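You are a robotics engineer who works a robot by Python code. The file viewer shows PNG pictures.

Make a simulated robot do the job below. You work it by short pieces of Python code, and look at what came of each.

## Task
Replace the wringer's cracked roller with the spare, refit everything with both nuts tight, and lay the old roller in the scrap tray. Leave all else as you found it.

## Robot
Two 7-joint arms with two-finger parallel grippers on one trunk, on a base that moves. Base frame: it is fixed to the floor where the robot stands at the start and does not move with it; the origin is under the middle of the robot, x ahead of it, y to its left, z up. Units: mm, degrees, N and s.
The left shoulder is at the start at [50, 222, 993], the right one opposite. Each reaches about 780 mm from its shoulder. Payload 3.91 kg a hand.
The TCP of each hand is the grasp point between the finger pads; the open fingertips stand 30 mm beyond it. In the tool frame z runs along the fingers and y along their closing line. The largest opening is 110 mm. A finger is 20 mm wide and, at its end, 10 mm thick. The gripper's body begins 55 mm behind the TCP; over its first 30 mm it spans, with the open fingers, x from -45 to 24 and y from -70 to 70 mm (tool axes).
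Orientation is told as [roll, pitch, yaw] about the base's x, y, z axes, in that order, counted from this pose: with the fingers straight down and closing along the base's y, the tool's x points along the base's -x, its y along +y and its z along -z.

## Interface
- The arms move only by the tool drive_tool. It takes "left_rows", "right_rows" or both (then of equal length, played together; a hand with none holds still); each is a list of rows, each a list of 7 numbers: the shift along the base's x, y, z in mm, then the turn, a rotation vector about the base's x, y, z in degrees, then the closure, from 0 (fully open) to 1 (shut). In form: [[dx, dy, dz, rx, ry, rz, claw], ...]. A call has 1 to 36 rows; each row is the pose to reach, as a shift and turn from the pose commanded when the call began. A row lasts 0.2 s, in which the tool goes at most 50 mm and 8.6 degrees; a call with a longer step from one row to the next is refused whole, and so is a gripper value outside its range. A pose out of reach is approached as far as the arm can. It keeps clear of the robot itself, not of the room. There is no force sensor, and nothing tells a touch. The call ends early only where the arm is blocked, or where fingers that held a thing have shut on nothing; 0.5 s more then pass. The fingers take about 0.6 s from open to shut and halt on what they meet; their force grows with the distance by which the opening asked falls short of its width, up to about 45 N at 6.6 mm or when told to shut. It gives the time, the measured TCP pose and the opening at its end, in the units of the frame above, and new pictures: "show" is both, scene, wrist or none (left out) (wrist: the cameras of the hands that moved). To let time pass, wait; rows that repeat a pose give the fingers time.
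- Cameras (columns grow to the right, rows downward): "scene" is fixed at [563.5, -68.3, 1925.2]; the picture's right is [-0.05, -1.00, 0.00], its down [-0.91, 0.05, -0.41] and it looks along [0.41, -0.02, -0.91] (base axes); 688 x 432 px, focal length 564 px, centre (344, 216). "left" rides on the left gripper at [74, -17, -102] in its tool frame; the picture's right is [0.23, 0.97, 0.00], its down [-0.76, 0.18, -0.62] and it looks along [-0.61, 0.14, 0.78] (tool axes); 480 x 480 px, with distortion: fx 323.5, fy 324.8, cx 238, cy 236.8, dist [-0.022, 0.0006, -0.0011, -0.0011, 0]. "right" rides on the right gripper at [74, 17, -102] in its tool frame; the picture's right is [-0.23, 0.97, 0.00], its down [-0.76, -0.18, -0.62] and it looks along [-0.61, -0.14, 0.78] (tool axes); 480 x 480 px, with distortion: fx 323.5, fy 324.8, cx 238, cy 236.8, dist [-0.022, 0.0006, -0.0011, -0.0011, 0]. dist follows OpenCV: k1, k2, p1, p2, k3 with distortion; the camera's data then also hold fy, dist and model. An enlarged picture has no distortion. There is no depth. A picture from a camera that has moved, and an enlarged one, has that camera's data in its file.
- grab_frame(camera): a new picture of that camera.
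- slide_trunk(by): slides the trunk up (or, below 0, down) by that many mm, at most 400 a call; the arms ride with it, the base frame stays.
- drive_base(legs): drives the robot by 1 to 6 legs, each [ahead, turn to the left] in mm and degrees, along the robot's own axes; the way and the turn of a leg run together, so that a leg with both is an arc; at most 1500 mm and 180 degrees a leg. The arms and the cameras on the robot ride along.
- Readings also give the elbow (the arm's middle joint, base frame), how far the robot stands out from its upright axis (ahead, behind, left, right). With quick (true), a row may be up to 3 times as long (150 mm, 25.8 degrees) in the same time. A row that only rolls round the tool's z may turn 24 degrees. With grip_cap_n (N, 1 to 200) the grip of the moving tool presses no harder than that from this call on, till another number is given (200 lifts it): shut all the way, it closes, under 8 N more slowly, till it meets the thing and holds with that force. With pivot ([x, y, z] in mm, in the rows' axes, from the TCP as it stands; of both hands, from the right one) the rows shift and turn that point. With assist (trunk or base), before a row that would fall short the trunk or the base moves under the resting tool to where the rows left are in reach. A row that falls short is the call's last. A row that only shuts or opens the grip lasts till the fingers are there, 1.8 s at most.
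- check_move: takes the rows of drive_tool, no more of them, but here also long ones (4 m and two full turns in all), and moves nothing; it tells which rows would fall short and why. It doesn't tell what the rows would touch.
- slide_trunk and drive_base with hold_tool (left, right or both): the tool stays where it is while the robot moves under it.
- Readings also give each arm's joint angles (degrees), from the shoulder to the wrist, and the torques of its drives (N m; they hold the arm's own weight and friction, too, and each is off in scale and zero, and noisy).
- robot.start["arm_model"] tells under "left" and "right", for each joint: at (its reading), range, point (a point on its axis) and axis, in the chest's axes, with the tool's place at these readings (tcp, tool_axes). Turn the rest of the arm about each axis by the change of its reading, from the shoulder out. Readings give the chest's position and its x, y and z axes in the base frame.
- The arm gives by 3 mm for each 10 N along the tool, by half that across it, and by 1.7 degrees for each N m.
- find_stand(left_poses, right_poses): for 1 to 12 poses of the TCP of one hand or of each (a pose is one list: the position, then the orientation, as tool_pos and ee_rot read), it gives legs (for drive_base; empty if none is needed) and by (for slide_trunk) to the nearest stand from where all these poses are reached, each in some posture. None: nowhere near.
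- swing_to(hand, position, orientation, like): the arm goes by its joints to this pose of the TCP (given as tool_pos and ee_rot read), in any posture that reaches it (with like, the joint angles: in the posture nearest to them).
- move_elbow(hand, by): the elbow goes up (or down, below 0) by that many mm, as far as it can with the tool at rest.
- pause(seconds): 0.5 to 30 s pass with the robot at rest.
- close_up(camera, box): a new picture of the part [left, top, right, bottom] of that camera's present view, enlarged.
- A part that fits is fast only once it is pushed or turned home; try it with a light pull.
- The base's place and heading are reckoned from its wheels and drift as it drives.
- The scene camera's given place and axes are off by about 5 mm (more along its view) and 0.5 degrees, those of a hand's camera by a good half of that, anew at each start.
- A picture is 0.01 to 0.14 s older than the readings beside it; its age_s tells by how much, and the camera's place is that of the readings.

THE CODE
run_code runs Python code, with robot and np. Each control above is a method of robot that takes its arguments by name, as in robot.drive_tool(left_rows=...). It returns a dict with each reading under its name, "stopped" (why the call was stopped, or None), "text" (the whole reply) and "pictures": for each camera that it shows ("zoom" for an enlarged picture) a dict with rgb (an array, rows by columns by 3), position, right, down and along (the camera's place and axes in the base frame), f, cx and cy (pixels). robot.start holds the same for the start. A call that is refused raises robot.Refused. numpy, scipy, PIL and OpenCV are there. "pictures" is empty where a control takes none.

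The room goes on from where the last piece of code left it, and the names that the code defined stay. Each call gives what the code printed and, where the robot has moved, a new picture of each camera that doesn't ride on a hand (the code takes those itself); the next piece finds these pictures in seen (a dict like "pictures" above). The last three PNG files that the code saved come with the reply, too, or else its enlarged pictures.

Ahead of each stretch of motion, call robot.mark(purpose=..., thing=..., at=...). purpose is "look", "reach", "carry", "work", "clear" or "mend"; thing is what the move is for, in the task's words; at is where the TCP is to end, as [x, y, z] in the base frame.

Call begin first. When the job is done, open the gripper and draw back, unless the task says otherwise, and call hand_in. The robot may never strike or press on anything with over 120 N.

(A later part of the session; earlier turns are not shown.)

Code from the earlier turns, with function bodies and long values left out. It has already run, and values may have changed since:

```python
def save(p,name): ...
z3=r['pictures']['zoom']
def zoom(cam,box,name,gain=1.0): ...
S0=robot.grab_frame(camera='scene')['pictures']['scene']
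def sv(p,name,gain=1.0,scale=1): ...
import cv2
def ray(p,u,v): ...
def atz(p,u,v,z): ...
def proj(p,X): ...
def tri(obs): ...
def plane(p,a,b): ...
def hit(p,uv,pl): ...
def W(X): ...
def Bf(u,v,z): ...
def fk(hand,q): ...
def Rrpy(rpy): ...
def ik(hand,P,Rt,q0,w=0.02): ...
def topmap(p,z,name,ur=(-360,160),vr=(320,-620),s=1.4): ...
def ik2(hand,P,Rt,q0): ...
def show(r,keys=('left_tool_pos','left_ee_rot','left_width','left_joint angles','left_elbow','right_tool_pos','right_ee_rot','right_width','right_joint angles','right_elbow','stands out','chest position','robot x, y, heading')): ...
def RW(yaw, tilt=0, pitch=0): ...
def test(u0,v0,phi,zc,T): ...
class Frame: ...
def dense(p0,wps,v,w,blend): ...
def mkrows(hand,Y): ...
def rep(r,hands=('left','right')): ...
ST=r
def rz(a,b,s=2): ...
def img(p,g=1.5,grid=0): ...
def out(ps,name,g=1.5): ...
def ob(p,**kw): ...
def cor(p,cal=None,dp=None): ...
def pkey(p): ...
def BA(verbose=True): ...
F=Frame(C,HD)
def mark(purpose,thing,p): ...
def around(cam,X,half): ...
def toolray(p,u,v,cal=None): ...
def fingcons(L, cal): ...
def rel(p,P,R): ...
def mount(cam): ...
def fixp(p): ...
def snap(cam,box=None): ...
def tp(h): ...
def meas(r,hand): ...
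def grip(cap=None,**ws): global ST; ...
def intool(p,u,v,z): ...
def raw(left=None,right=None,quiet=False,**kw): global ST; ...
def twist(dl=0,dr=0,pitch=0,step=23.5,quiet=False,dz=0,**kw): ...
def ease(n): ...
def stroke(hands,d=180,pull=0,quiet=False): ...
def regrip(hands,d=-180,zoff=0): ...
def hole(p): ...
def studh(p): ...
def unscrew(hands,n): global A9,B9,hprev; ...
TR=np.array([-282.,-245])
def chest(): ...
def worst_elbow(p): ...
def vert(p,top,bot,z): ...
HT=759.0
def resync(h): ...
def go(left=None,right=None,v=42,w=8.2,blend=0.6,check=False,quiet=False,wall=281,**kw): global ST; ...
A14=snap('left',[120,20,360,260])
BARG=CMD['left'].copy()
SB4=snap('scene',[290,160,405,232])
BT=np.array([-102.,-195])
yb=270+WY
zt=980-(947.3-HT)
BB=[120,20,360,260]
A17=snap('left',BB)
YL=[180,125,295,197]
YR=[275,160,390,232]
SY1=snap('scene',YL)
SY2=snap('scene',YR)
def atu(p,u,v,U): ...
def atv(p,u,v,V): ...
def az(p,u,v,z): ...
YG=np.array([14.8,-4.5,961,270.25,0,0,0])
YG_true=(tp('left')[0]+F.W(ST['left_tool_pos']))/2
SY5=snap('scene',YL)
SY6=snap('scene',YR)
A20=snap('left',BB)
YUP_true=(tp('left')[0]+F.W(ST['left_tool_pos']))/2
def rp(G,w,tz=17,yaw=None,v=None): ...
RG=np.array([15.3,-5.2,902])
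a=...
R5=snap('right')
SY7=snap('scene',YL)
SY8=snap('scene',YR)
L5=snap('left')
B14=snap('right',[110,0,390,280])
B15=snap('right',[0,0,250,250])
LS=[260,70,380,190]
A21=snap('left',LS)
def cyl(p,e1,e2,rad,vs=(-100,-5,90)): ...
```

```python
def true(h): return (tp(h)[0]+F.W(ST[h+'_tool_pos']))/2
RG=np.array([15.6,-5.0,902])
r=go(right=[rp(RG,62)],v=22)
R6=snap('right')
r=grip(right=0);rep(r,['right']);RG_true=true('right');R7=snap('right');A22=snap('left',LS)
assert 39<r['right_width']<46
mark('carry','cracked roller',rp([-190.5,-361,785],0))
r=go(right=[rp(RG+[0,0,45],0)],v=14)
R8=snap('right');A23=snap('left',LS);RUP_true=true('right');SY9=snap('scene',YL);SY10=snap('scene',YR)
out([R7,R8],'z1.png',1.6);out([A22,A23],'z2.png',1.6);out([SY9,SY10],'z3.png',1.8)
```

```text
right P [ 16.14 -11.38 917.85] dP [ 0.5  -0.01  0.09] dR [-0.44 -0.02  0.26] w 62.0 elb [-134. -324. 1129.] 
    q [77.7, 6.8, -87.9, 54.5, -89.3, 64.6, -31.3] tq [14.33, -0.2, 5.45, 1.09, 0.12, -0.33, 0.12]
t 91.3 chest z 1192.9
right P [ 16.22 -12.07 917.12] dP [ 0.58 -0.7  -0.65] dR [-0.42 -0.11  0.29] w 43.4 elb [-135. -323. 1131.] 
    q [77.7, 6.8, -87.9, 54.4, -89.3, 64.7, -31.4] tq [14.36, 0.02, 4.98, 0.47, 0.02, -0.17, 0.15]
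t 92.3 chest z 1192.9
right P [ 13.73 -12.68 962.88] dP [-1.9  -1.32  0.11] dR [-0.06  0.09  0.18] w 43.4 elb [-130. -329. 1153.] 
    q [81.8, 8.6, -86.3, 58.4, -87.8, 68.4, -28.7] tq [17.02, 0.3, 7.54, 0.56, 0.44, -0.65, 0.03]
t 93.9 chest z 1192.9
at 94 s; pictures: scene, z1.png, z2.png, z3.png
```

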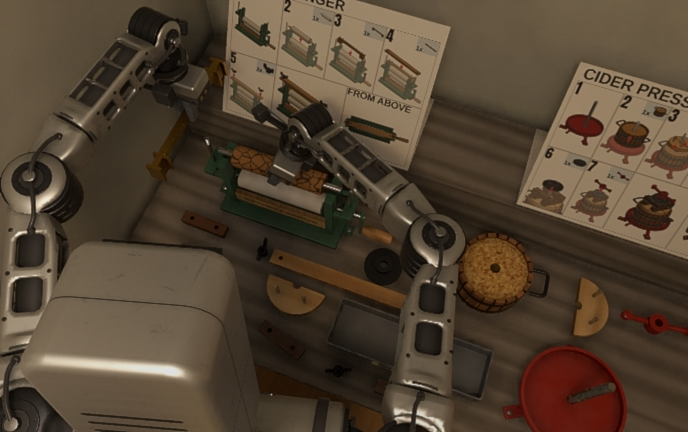

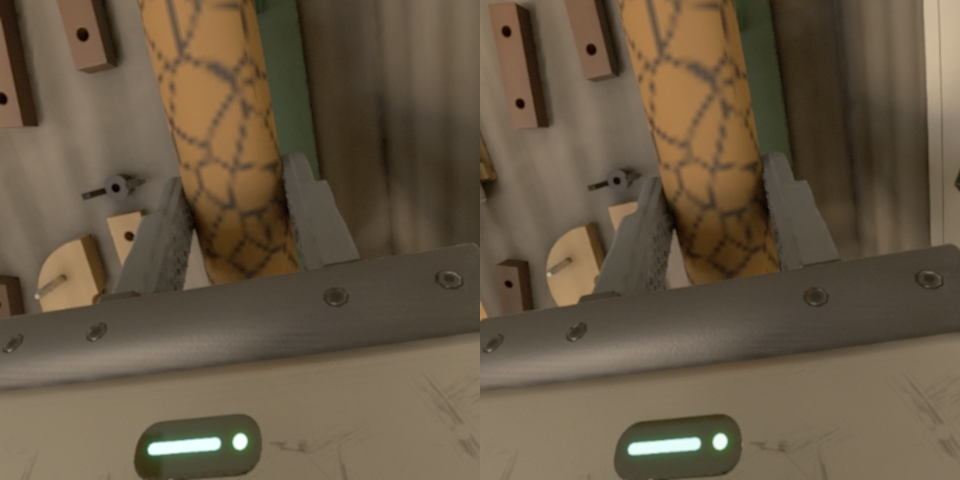

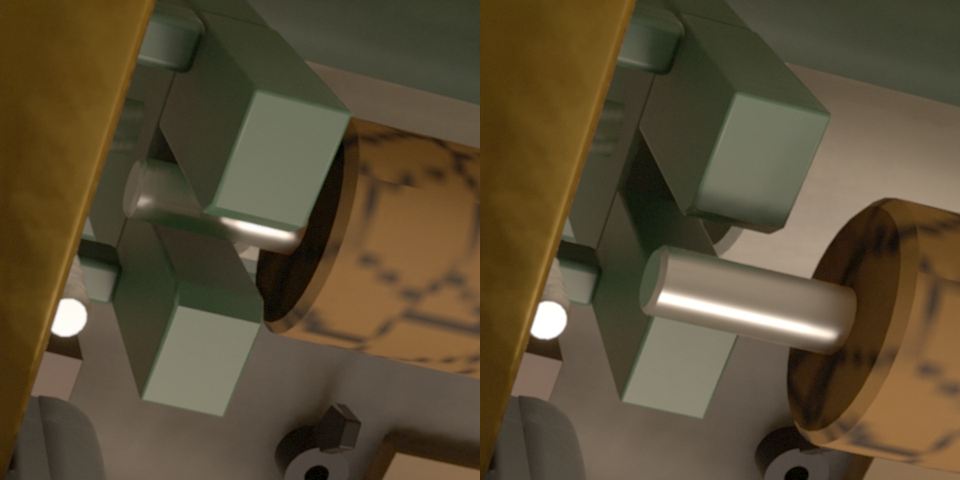

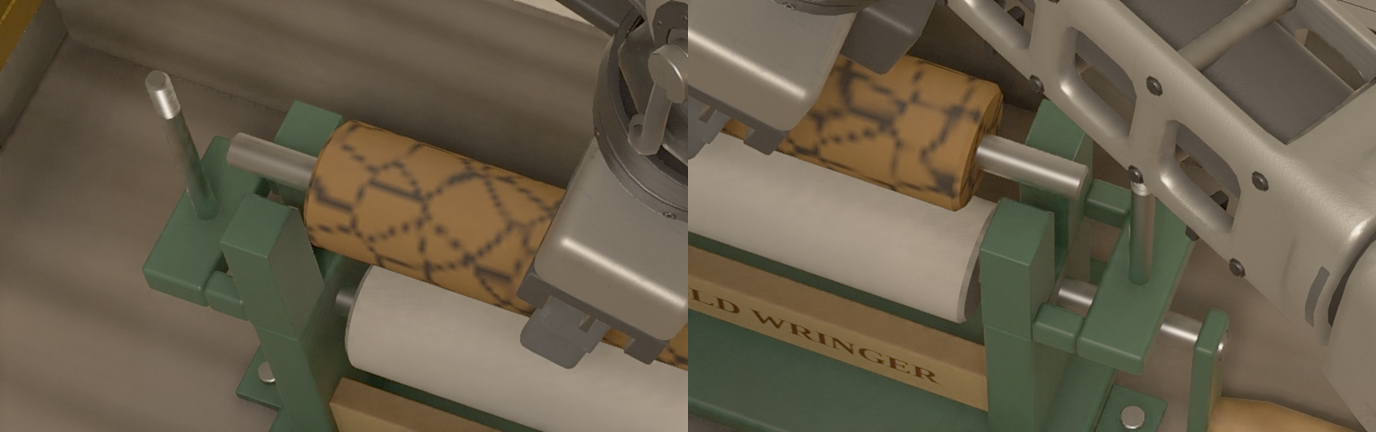

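```python
print('press screw',az(S0,570,399,795),vert(S0,(570,399),(611,387),795))
assert vert(S0,(570,399),(611,387),795)<990
TG=np.array([-190.6,-360,HT+2+21.7])
r=go(right=[rp(RG+[-80,0,52],0,v=30),rp([-185,-230,885],0),rp(TG+[0,0,62],0),rp(TG+[0,0,4],0,v=20)])
R9=snap('right');out([R9],'z1.png',1.6)
```

```text
press screw [-174.19 -679.55  795.  ] 971.0676989183012
right P [-189.42 -368.13  804.  ] dP [ 1.15 -1.77  1.53] dR [-0.24 -0.18  0.17] w 43.4 elb [-291. -645. 1152.] 
    q [60.7, 79.4, -107.7, 122.1, -110.7, 35.9, -31.3] tq [3.65, 4.29, 4.41, 1.96, 0.02, 0.06, 0.29]
t 97.5 chest z 1194.5
at 98 s; pictures: scene, z1.png
```

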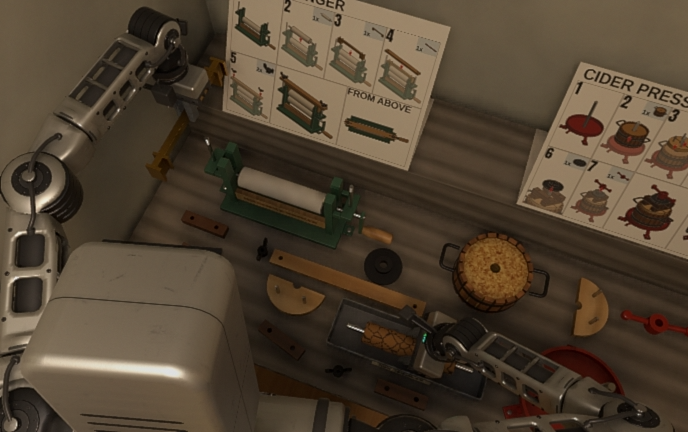

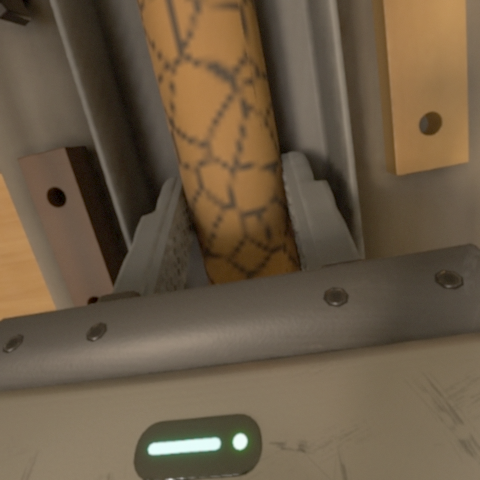

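```python
r=raw(right=[rp(TG+[0,0,2],0),rp(TG,0)])
```

```text
right P [-189.57 -368.13  803.97] dP [ 1.   -1.76  5.5 ] dR [-0.22 -0.25  0.18] w 43.4 elb [-291. -645. 1152.] 
    q [60.6, 79.4, -107.7, 122.1, -110.7, 35.8, -31.3] tq [1.61, 3.1, 2.4, 0.39, -0.02, 0.0, 0.13]
t 98.2 chest z 1194.5
at 98 s; pictures: scene
```

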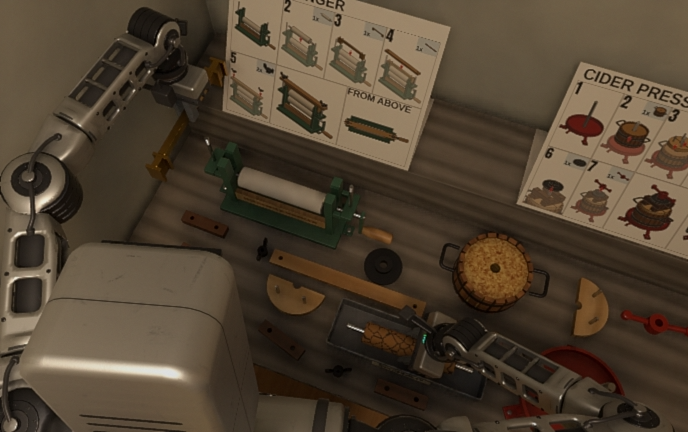

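```python
mark('clear','cracked roller',rp(TG+[0,0,75],54))
r=raw(right=[rp(TG+[0,0,4.5],38),rp(TG+[0,0,5],46),rp(TG+[0,0,5],53),rp(TG+[0,0,5],53)])
e1,e2=az(z3,107,205,789.5),az(z3,396,312,789.5);SG=(e1+e2)/2;SYAW=-90+np.degrees(np.arctan2(e2[0]-e1[0],e1[1]-e2[1]));print(SG,SYAW)
mark('reach','spare roller',rp(SG,64))
a=dict(right=[rp(TG+[0,0,70],54,v=28),rp([-200,-150,880],64),rp(SG+[5,-40,85],66,yaw=SYAW),rp(SG+[0,0,70],66,yaw=SYAW,v=28)])
r=go(**a)
R10=snap('right');B16=snap('right',[110,0,390,280]);out([R10,B16],'z1.png',1.6)
```

```text
right P [-191.77 -366.65  803.77] dP [-1.2  -0.29  0.31] dR [-0.39 -0.21  0.16] w 53.1 elb [-291. -646. 1153.] 
    q [60.4, 79.3, -107.6, 122.2, -111.2, 36.0, -30.8] tq [4.23, 4.25, 4.32, 2.12, 0.19, -0.25, 0.07]
t 99.3 chest z 1194.4
[-267.03  103.11  789.5 ] -89.07838897763185
right P [-266.95   95.57  875.58] dP [-0.03 -1.17  0.32] dR [-0.38 -0.16  0.03] w 66.5 elb [-178. -247. 1079.] 
    q [66.7, -9.8, -96.1, 85.1, -121.0, 66.2, 22.1] tq [9.07, -2.06, 6.21, 2.29, -0.2, -0.35, 0.12]
t 103.1 chest z 1194.5
at 103 s; pictures: scene, z1.png
```

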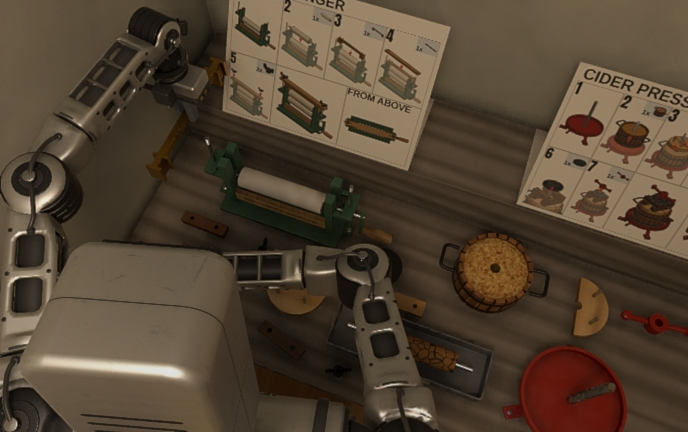

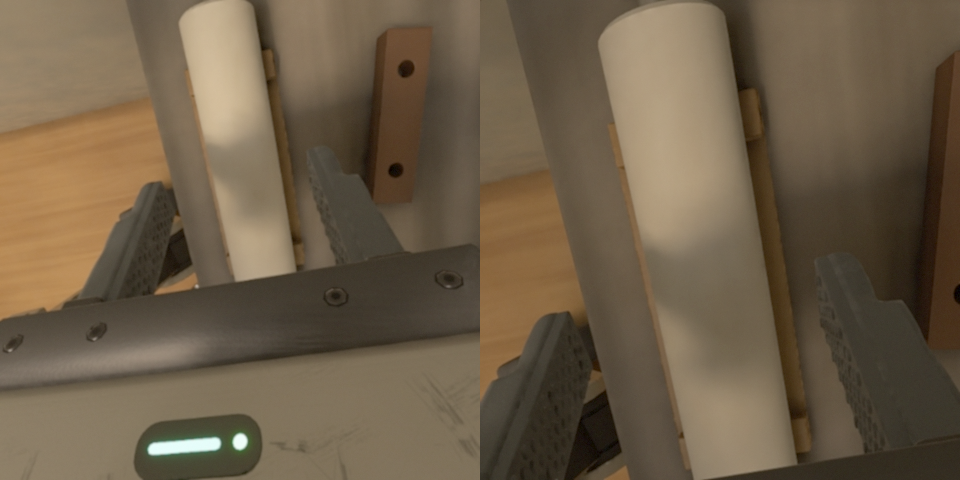

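```python
c=cyl(B16,((119,46),(213,472)),((246,18),(316,460)),21.5,vs=(8,103,198));print(c)
print(cyl(B14,((116,48),(212,470)),((243,22),(316,460)),21.5))
dv=(az(B16,119,43,789.5)+az(B16,245,14,789.5))[1]/2-(az(B14,115,46,902)+az(B14,242,19,902))[1]/2;print('dv',dv,RG[1]+dv)
SG2=np.array([c[1,0],RG[1]+dv,789.7])
assert np.linalg.norm(SG2-SG)<4
r=go(right=[rp(SG2,62,yaw=SYAW)],v=22)
r=grip(right=0);rep(r,['right']);R11=snap('right');SG_true=true('right')
assert 39<r['right_width']<46
out([R7,R11],'z1.png',1.6)
```

```text
[[-265.25    8.    788.79]
 [-265.82  103.    790.18]
 [-266.38  198.    791.56]]
[[  16.02 -100.    901.54]
 [  15.65   -5.    902.04]
 [  15.28   90.    902.54]]
dv 109.06234897640476 104.06234897640476
right P [-265.24   96.    804.91] dP [ 0.47 -1.69 -0.55] dR [-0.24 -0.12  0.03] w 63.6 elb [-200. -243. 1045.] 
    q [59.8, -11.0, -101.3, 75.9, -125.0, 58.1, 18.6] tq [8.74, -3.56, 5.56, 2.09, -0.16, -0.31, 0.14]
t 104.5 chest z 1194.5
right P [-265.25   96.28  805.23] dP [ 0.46 -1.42 -0.23] dR [-0.2   0.01  0.08] w 43.2 elb [-201. -248. 1045.] 
    q [59.8, -11.0, -101.3, 76.0, -125.0, 58.1, 18.7] tq [9.05, -2.66, 5.94, 2.35, -0.22, -0.42, 0.11]
t 105.2 chest z 1194.5
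at 105 s; pictures: scene, z1.png
```

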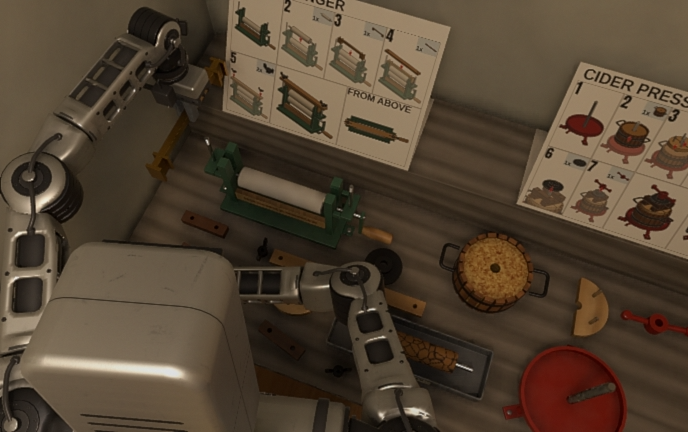

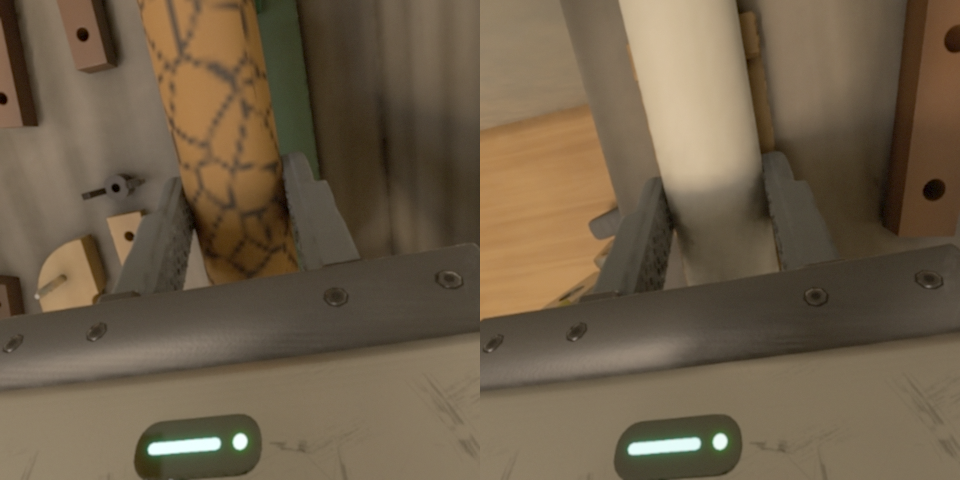

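```python
mark('carry','spare roller',rp(RG,0))
r=go(right=[rp(SG2+[0,0,45],0,yaw=SYAW,v=22),rp([-200,45,890],0),rp(RG+[-85,0,56],0),rp(RG+[-10,0,56],0,v=28),rp(RG+[0,0,45],0,v=12)])
A24=snap('left',LS);SY11=snap('scene',YL);SY12=snap('scene',YR)
out([A23,A24],'z1.png',1.6);out([SY11,SY12],'z2.png',1.8)
```

```text
right P [ 16.57 -12.76 961.99] dP [ 0.93 -1.39 -0.77] dR [-0.3   0.06  0.2 ] w 43.2 elb [-133. -329. 1138.] 
    q [78.9, 7.9, -80.6, 57.7, -93.1, 71.5, -29.1] tq [16.71, 0.34, 7.23, 1.64, 0.32, -0.65, 0.15]
t 108.3 chest z 1194.2
at 108 s; pictures: scene, z1.png, z2.png
```

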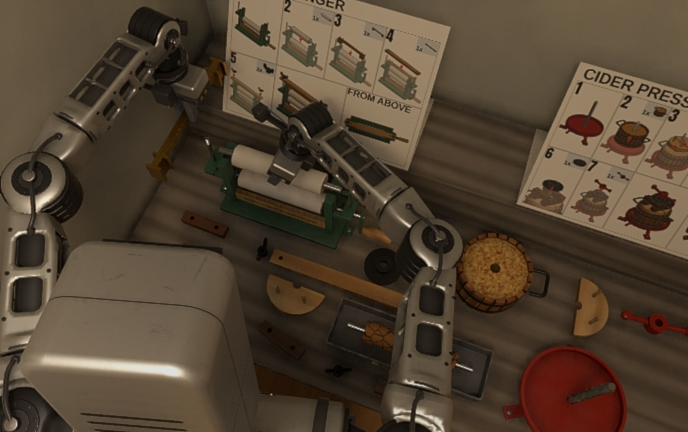

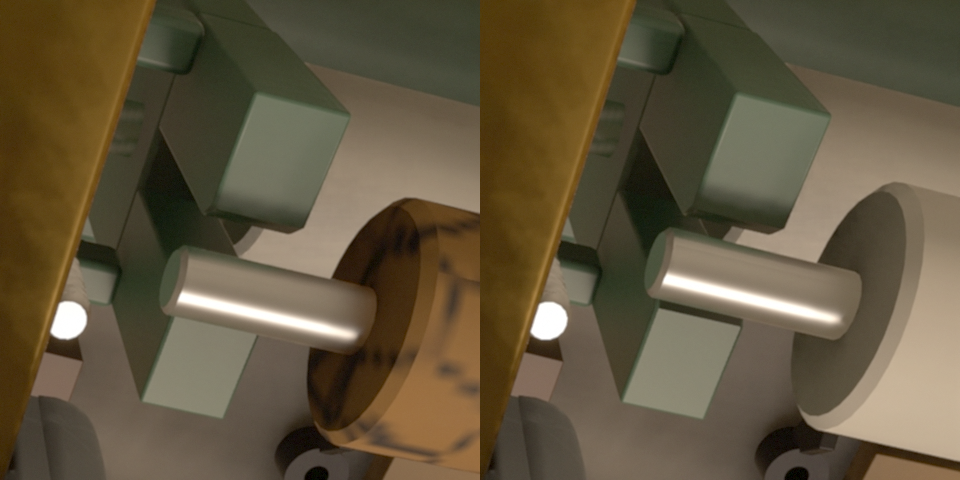

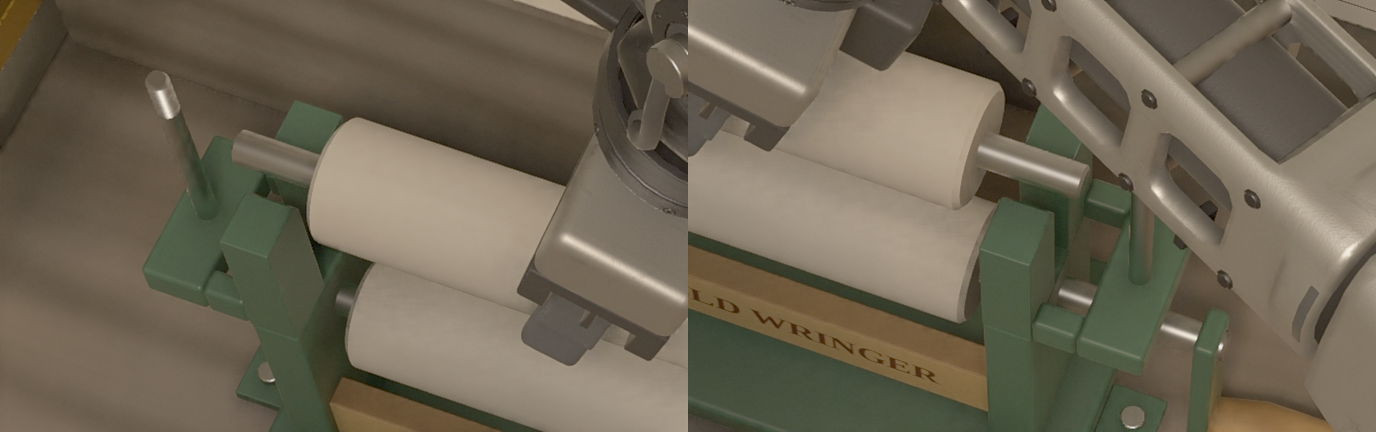

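```python
def tw(*o): X,e=tri([(cor(p),u,v) for p,u,v in o]);return F.W(X),e
eo=tw((A23,172,282),(SY9,235,149));en=tw((A24,176,263),(SY11,240,146));print(eo,en)
er=az(SY12,394,181,946.5);print(az(SY10,393,183,947),er)
assert abs(en[0][0]-14.5)<2.5 and abs(er[0]-16.2)<2.5
dv=-5.2-(en[0][1]+er[1])/2;print('dv',dv)
RG2=RG+[-0.2,float(np.clip(dv,-2,2)),0]
r=go(right=[rp(RG2+[0,0,36],0),rp(RG2+[0,0,1],0)],v=9)
A25=snap('left',LS);SY13=snap('scene',YL);SY14=snap('scene',YR)
out([A22,A25],'z1.png',1.6);out([SY13,SY14],'z2.png',1.8)
```

```text
(array([ 12.72, 125.44, 942.68]), [0.42, 0.42]) (array([ 15.5 , 125.39, 940.42]), [0.4, 0.4])
[  13.12 -136.23  947.  ] [  14.16 -136.18  946.5 ]
dv 0.19411253122814554
right P [ 16.07 -11.73 917.74] dP [ 0.64 -0.56 -1.02] dR [-0.29 -0.1   0.31] w 43.2 elb [-136. -322. 1118.] 
    q [74.9, 6.8, -82.1, 54.9, -94.6, 67.4, -31.4] tq [15.61, 0.04, 6.33, 1.85, 0.39, -0.46, 0.2]
t 109.9 chest z 1194.2
at 110 s; pictures: scene, z1.png, z2.png
```

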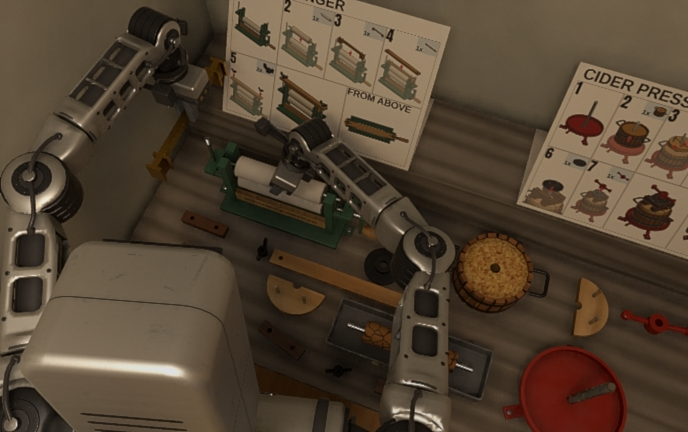

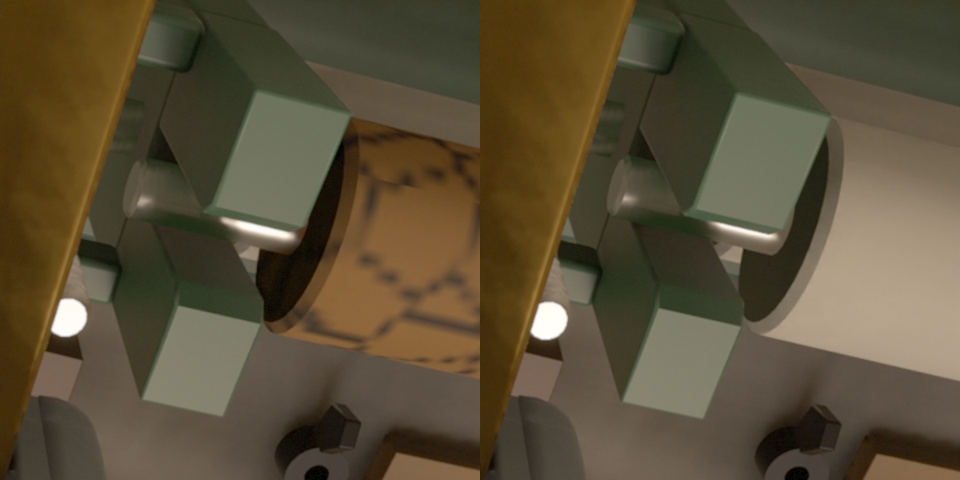

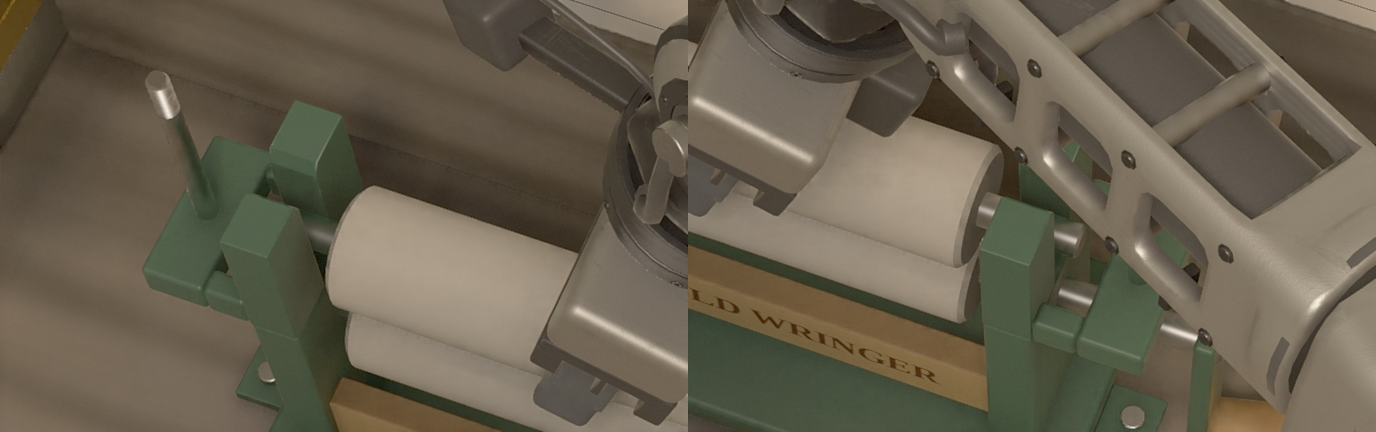

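```python
mark('clear','spare roller',rp(RG2+[0,0,70],62))
r=raw(right=[rp(RG2+[0,0,-0.3],0),rp(RG2,40),rp(RG2,50),rp(RG2,62)])
mark('carry','bearing yoke',YG)
a=dict(left=[[*YG[:2],1055,YG[3]-8,0,0,0],list(YG+[0,0,50,0,0,0,0]),list(YG+[0,0,38,0,0,0,0])+[12]],
       right=[rp(RG2+[0,0,70],66),rp(RG+[-25,-60,110],68),[-110,-195,1020,-60,12,0,68],[-235,-232,905,-5,2,0,68],[*TR,845,20,0,0,68]])
Ys=go(**a,check=True)
dd=np.linalg.norm(Ys['left'][:,:3]-Ys['right'][:,:3],axis=1);print(np.c_[Ys['left'][:,:4],Ys['right'][:,:5],dd].round())
assert dd.min()>170
r=go(**a)
SY15=snap('scene',YL);SY16=snap('scene',YR);A26=snap('left',BB);print(true('left'),YUP_true,YG_true)
out([SY5,SY6],'z1.png',1.8);out([SY15,SY16],'z2.png',1.8);out([A20,A26],'z3.png',1.6)
```

```text
right P [ 14.47 -11.84 917.9 ] dP [-0.96 -0.66  0.14] dR [-0.13  0.04 -0.14] w 61.5 elb [-140. -329. 1119.] 
    q [74.7, 7.0, -82.1, 55.1, -94.7, 67.0, -31.0] tq [14.62, 0.33, 5.46, 1.33, 0.2, -0.2, 0.12]
t 111.2 chest z 1194.2
20 rows every row is in reach elbow 255
[[  18.  169. 1062.  181.   15.  -11.  929.  -90.   22.  224.]
 [  18.  162. 1062.  185.   15.  -12.  959.  -90.   22.  203.]
 [  18.  151. 1061.  190.   10.  -24.  991.  -90.   22.  189.]
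 [  18.  139. 1061.  195.   -2.  -51. 1013.  -89.   22.  198.]
 [  18.  127. 1060.  201.  -20.  -83. 1025.  -86.   21.  216.]
 [  17.  115. 1060.  207.  -44. -113. 1025.  -80.   19.  238.]
 [  17.  102. 1059.  212.  -69. -144. 1023.  -72.   16.  264.]
 [  17.   90. 1059.  218.  -93. -174. 1021.  -65.   14.  289.]
 [  17.   78. 1058.  224. -115. -194. 1013.  -57.   12.  306.]
 [  17.   66. 1058.  230. -134. -202.  998.  -50.   10.  313.]
 [  17.   53. 1057.  235. -151. -207.  982.  -42.    9.  319.]
 [  17.   41. 1057.  241. -169. -212.  966.  -34.    7.  327.]
 [  16.   29. 1056.  247. -186. -217.  950.  -27.    6.  336.]
 [  16.   17. 1056.  252. -203. -223.  934.  -19.    5.  347.]
 [  16.    6. 1053.  258. -221. -228.  918.  -11.    3.  359.]
 [  16.   -2. 1041.  263. -237. -233.  901.   -4.    2.  370.]
 [  16.   -4. 1022.  268. -252. -237.  883.    4.    1.  381.]
 [  16.   -4. 1007.  270. -267. -241.  864.   12.    1.  395.]
 [  16.   -4. 1001.  270. -278. -244.  850.   18.    0.  408.]
 [  16.   -4.  999.  270. -282. -245.  845.   20.    0.  413.]]
left P [ 16.16  -5.54 999.61] dP [ 0.06 -1.04  0.61] dR [-0.13  0.21 -0.12] w 13.8 elb [-238.  120. 1222.] 
    q [95.5, 3.6, -104.1, 49.3, -76.7, 83.4, 120.0] tq [19.12, 0.37, 6.22, -1.62, -0.07, -0.02, -0.04]
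right P [-281.79 -244.98  845.33] dP [0.21 0.02 0.33] dR [-0.02 -0.1   0.07] w 67.5 elb [-164. -504. 1098.] 
    q [68.2, 40.4, -112.0, 137.4, -128.7, 79.8, -81.7] tq [6.51, 1.96, 4.09, 2.64, 0.13, -0.02, 0.09]
t 115.8 chest z 1194.2
[ 16.73  -4.74 999.15] [ 17.57  -4.95 998.4 ] [ 16.01  -4.42 960.35]
at 116 s; pictures: scene, z1.png, z2.png, z3.png
```

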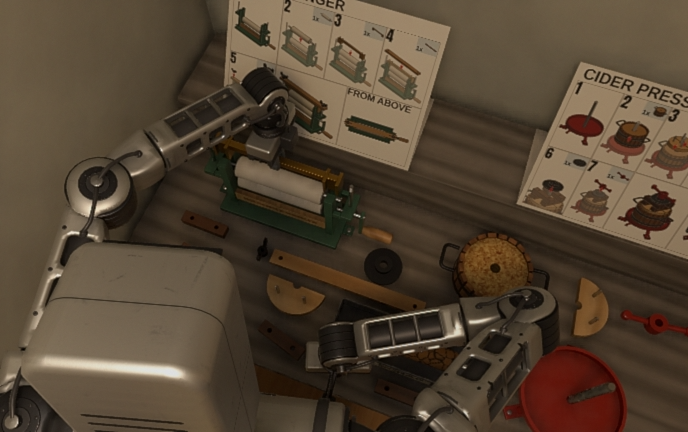

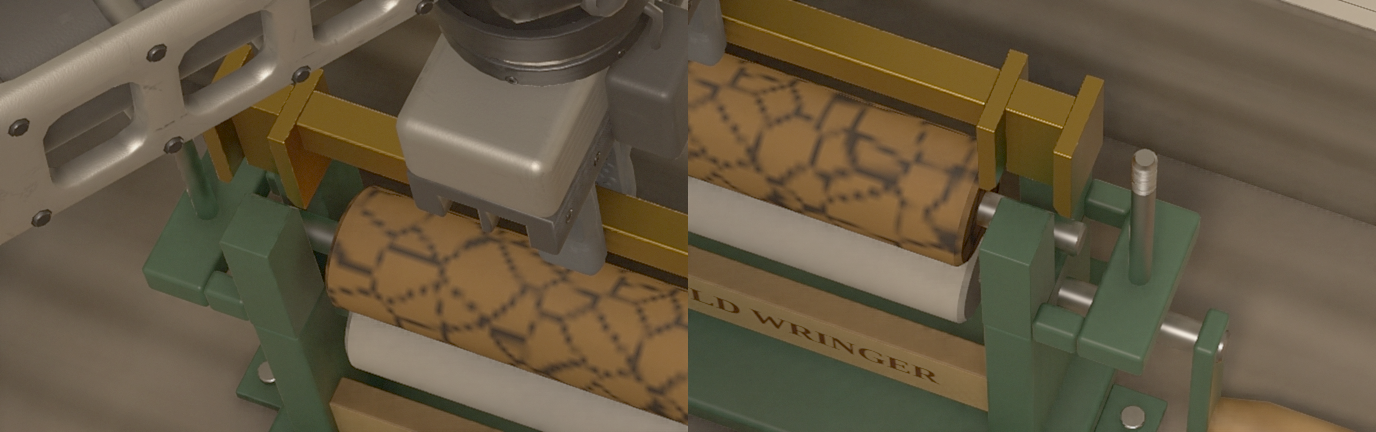

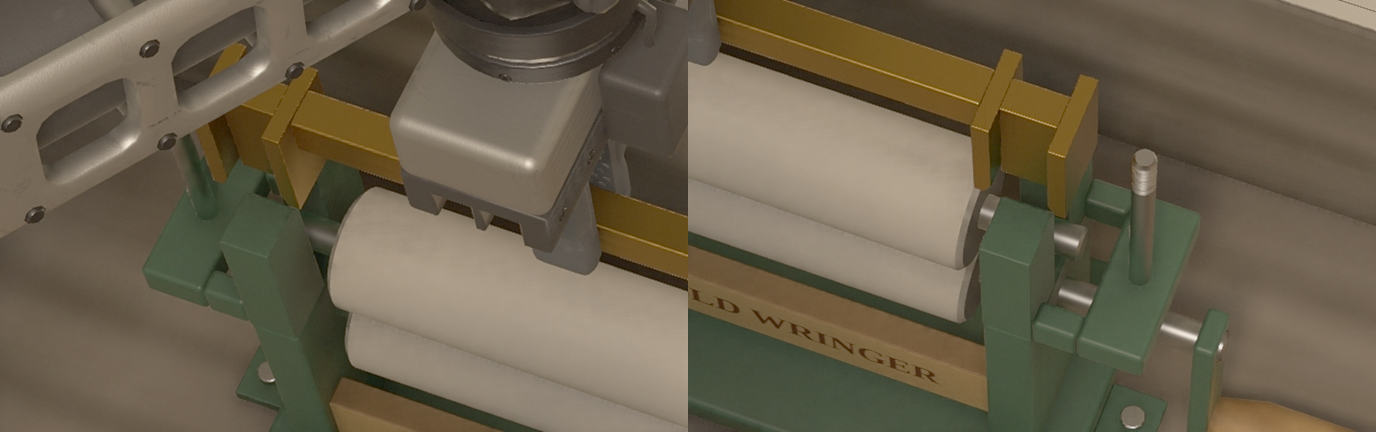

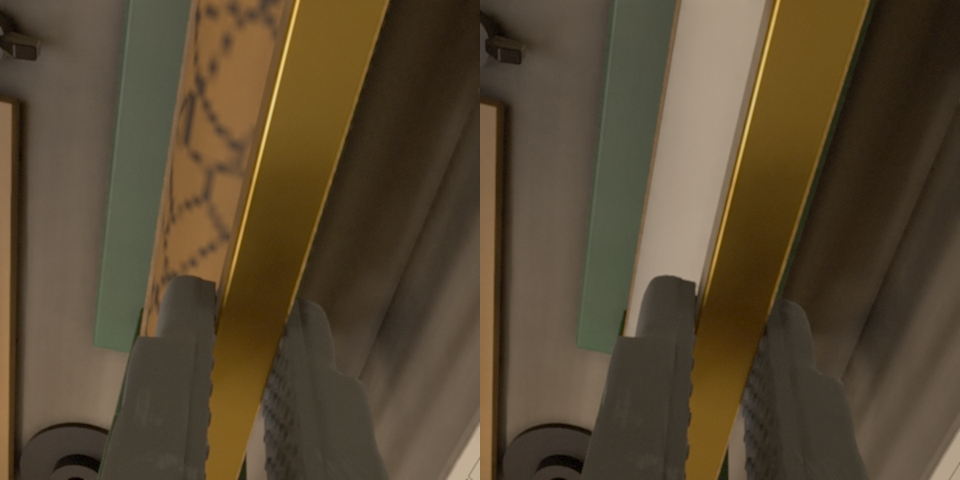

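```python
def match(pa,pb,pt,h=14,s=(25,80)):
    a=img(pa,1.8).astype(np.float32);b=img(pb,1.8).astype(np.float32);x,y=pt
    T=a[y-h:y+h+1,x-h:x+h+1];x0=max(0,x-h-s[0]);y0=max(0,y-h-s[1]);S=b[y0:y+h+s[1],x0:x+h+s[0]]
    m=cv2.matchTemplate(S,T,cv2.TM_CCOEFF_NORMED);m=cv2.resize(m,None,fx=5,fy=5,interpolation=cv2.INTER_CUBIC);k=np.unravel_index(np.argmax(m),m.shape)
    return x0+h+(k[1]-2)/5,y0+h+(k[0]-2)/5,m.max()
for pa,pb,pc,pt in((SY2,SY6,SY16,(372,203)),(SY2,SY6,SY16,(300,178)),(SY1,SY5,SY15,(298,195))):
    s=az(pa,*pt,947.5);m1=match(pa,pb,pt,9);m2=match(pb,pc,(round(m1[0]),round(m1[1])),12,(12,12));m2=(m2[0]+m1[0]-round(m1[0]),m2[1]+m1[1]-round(m1[1]),m2[2])
    print(np.array(m1),np.array(m2),'after lift',az(pb,*m1[:2],985.5)-s,'now',az(pc,*m2[:2],986)-s)
def crop(p,x,y,h=70,s=3,g=1.8): return cv2.resize(img(p,g)[max(0,y-h):y+h,max(0,x-h):x+h],None,fx=s,fy=s,interpolation=cv2.INTER_CUBIC)
out([crop(SY2,345,200),crop(SY6,345,200),crop(SY16,345,200)],'z1.png')
```

```text
[375.8 150.8   0.9] [370.2  150.6    0.95] after lift [-0.59 -1.53 38.  ] now [-1.4   0.03 38.5 ]
[301.2  124.8    0.96] [295.6  124.8    0.97] after lift [-0.49 -1.42 38.  ] now [-1.38  0.1  38.5 ]
[282.   135.8    0.88] [276.2  135.8    0.89] after lift [ 0.04 -1.57 38.  ] now [-0.88 -0.05 38.5 ]
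at 116 s; pictures: z1.png
```

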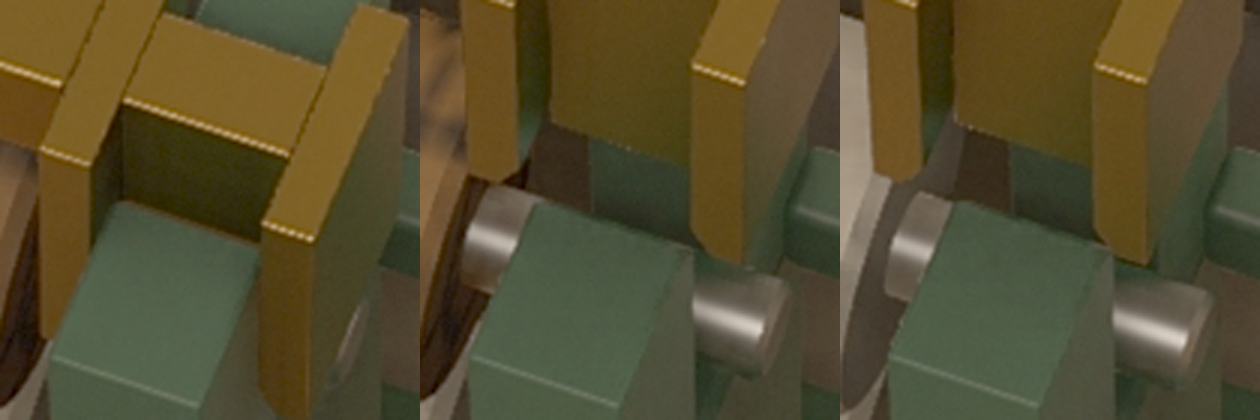

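```python
YG2=YG+[0.6,0,0,0,0,0,0]
r=raw(left=[YG2+[0,0,z,0,0,0,0] for z in(36,32,27,22)])
assert r['left_joint torques'][0]>16.5
r=raw(left=[YG2+[0,0,z,0,0,0,0] for z in(18,13,9)])
assert r['left_joint torques'][0]>16.5
r=raw(left=[YG2+[0,0,z,0,0,0,0] for z in(5,1,-1.5)])
SY17=snap('scene',YL);SY18=snap('scene',YR)
print(match(SY2,SY18,(372,203),9,(15,25)),match(SY1,SY17,(298,195),9,(15,25)))
out([SY17,SY18],'z1.png',1.8)
```

```text
left P [ 14.52  -5.64 981.77] dP [-2.18 -1.14 -1.23] dR [0.04 0.23 0.08] w 13.8 elb [-242.  122. 1211.] 
    q [93.9, 3.4, -104.7, 49.0, -77.3, 82.0, 120.2] tq [19.56, 0.78, 6.22, -1.66, -0.19, -0.24, -0.15]
t 117.1 chest z 1194.1
left P [ 16.33  -4.97 970.45] dP [-0.37 -0.47  0.45] dR [0.01 0.47 0.1 ] w 13.8 elb [-241.  118. 1201.] 
    q [92.6, 2.8, -105.1, 47.9, -77.7, 81.1, 119.8] tq [19.44, 0.76, 5.8, -1.69, -0.46, -0.76, -0.2]
t 118.1 chest z 1194.2
left P [ 16.01  -5.68 961.44] dP [-0.69 -1.18  1.94] dR [0.05 0.3  0.05] w 13.8 elb [-240.  119. 1199.] 
    q [91.7, 2.9, -105.4, 48.1, -78.2, 80.0, 120.0] tq [18.65, 0.26, 5.73, -1.35, -0.03, -0.44, -0.14]
t 118.9 chest z 1194.2
(np.float64(373.2), np.float64(206.0), np.float32(0.9781355)) (np.float64(299.2), np.float64(198.2), np.float32(0.66535))
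at 119 s; pictures: scene, z1.png
```

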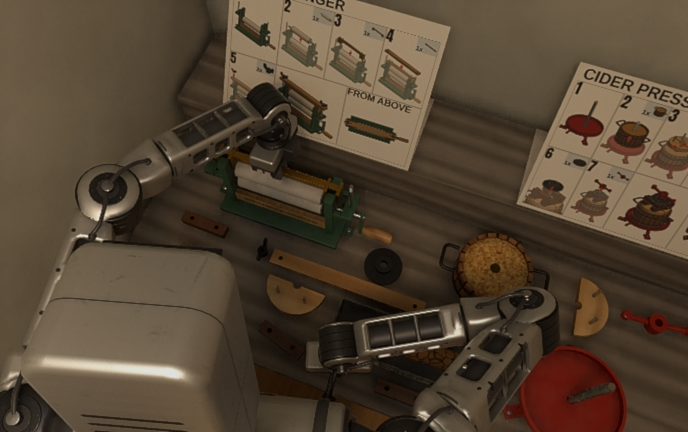

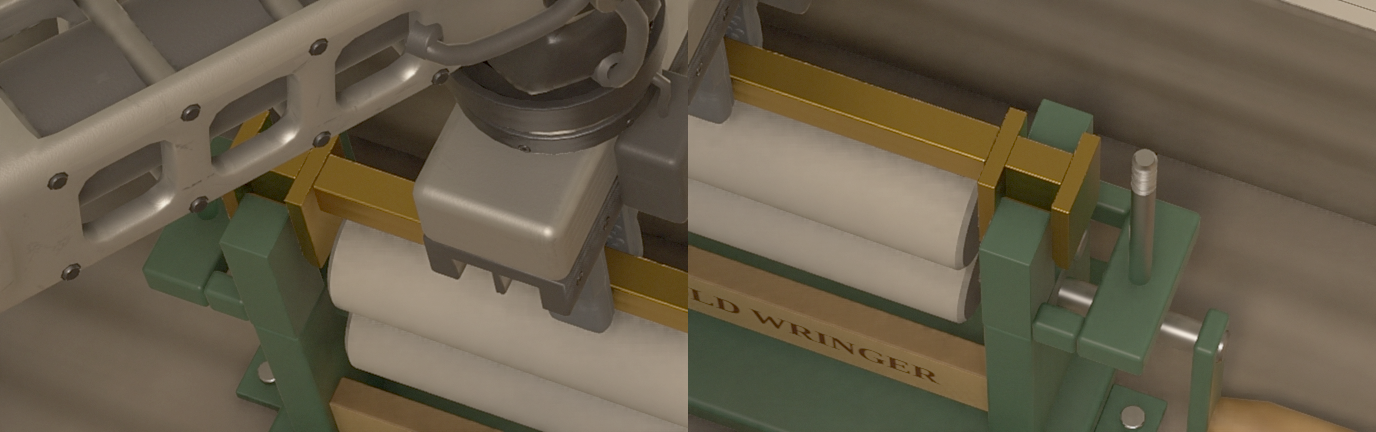

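```python
mark('clear','bearing yoke',YG2+[0,0,40,0,0,0,0])
r=raw(left=[YG2+[0,0,-1.5,0,0,0,w] for w in(20,34)],quiet=True)
mark('reach','top bar',[*BT,zt])
r=go(left=[[*YG2[:2],1004,yb,0,0,36,20],[-75,-110,1000,yb,0,0,43],[-106,-192,940,yb,0,0,43],[*BT,850,yb,0,0,43],[*BT,zt+0.5,yb,0,0,43,20]])
A27=snap('left',BB);out([A17,A27],'z1.png',1.6)
SY19=snap('scene',YL);SY20=snap('scene',YR);out([SY19,SY20],'z2.png',1.8)
print(match(SY2,SY20,(372,203),9,(15,25)),match(SY1,SY19,(298,195),9,(15,25)),match(SY1,SY19,(226,170),9,(15,25)),match(A17,A27,(28,135),24,(20,30)))
```

```text
left P [-101.89 -195.94  792.  ] dP [ 0.11 -0.94 -0.2 ] dR [ 0.16 -0.03 -0.18] w 42.5 elb [-244.   19. 1111.] 
    q [74.8, -16.1, -117.1, 55.6, -89.9, 63.3, 150.9] tq [13.12, -1.74, 4.59, -0.2, -0.16, -0.05, 0.02]
t 123.7 chest z 1194.2
(np.float64(373.6), np.float64(206.8), np.float32(0.95162374)) (np.float64(299.6), np.float64(198.6), np.float32(0.6569302)) (np.float64(227.4), np.float64(173.8), np.float32(0.9517014)) (np.float64(34.4), np.float64(135.6), np.float32(0.994066))
at 124 s; pictures: scene, z1.png, z2.png
```

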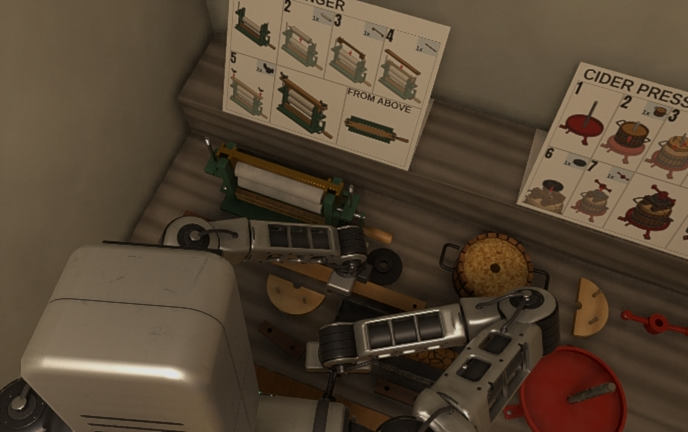

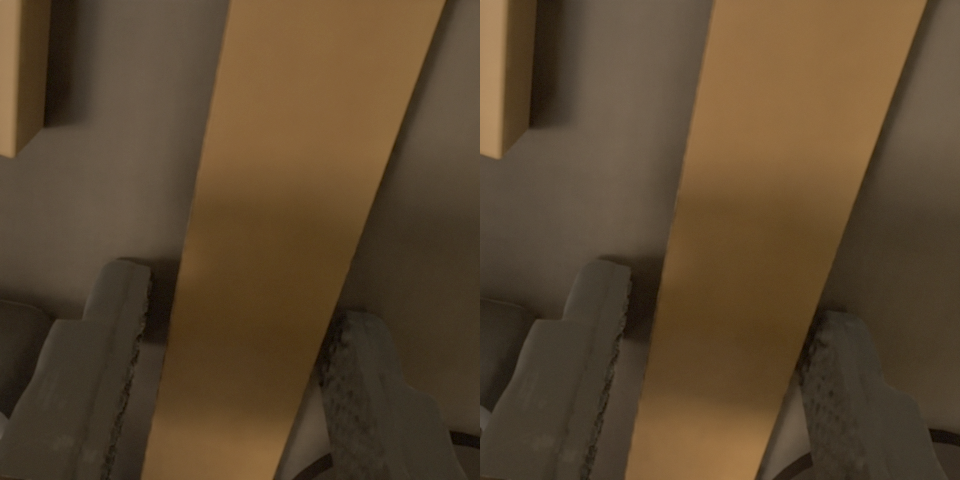

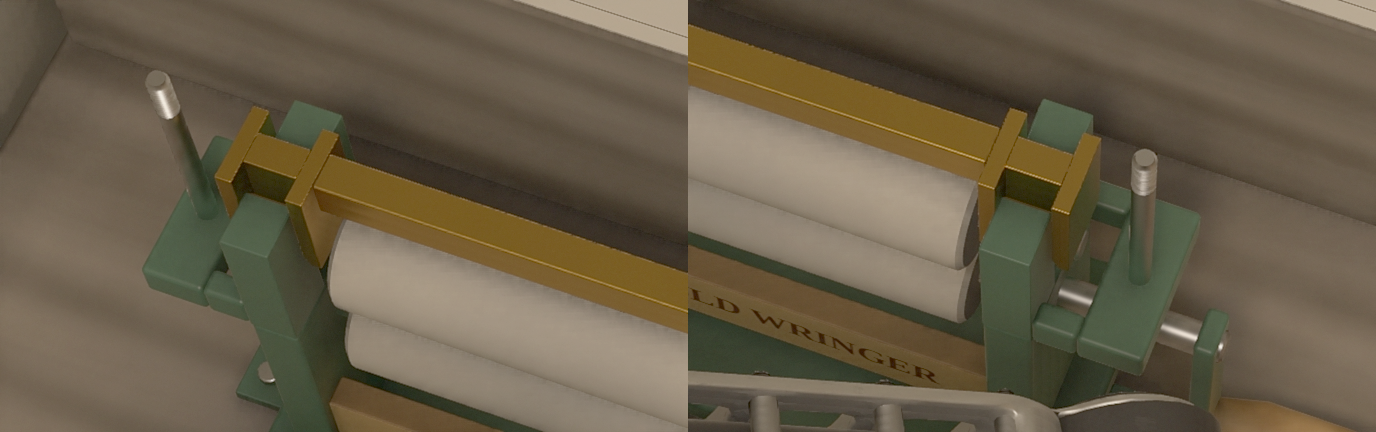

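```python
BT2=BT+[1.4,0]
r=raw(left=[[*BT2,zt+0.5,yb,0,0,38],[*BT2,zt+0.5,yb,0,0,0]])
assert 29<r['left_width']<33
mark('carry','top bar',BARG)
r=go(left=[[*BT2,850,yb,0,0,0,25],[-106,-192,950,yb,0,0,0],[-75,-110,1026,yb,0,0,0],[*BARG[:2],1026,yb,0,0,0,34],list(BARG+[0,0,31,0,0,0,0])+[9]])
SB8=snap('scene',[290,160,405,232]);SB9=snap('scene',[150,105,265,177]);A28=snap('left',BB)
out([SB9,SB8],'z1.png',1.7);out([A14,A28],'z2.png',1.6)
m=match(SB4,SB8,(366,123),22,(20,25));print(m,az(SB8,*m[:2],959.8+31.5),true('left'))
```

```text
left P [-101.32 -195.65  792.22] dP [-0.72 -0.65  0.02] dR [ 0.16 -0.11 -0.16] w 30.9 elb [-244.   15. 1112.] 
    q [74.7, -16.3, -117.0, 55.1, -89.8, 63.3, 150.6] tq [12.96, -1.56, 4.68, -0.1, -0.03, 0.04, -0.02]
t 124.3 chest z 1194.2
left P [  12.86   -5.42 1011.24] dP [-1.64 -0.32  0.24] dR [ 0.09 -0.16 -0.18] w 30.9 elb [-243.  125. 1225.] 
    q [96.8, 4.1, -103.4, 50.4, -76.7, 84.5, 120.6] tq [16.33, 0.8, 5.03, -1.12, -0.06, -0.03, -0.09]
t 128.0 chest z 1194.2
(np.float64(368.0), np.float64(131.0), np.float32(0.99280787)) [  15.91 -156.52  991.3 ] [  13.77   -4.81 1011.62]
at 128 s; pictures: scene, z1.png, z2.png
```

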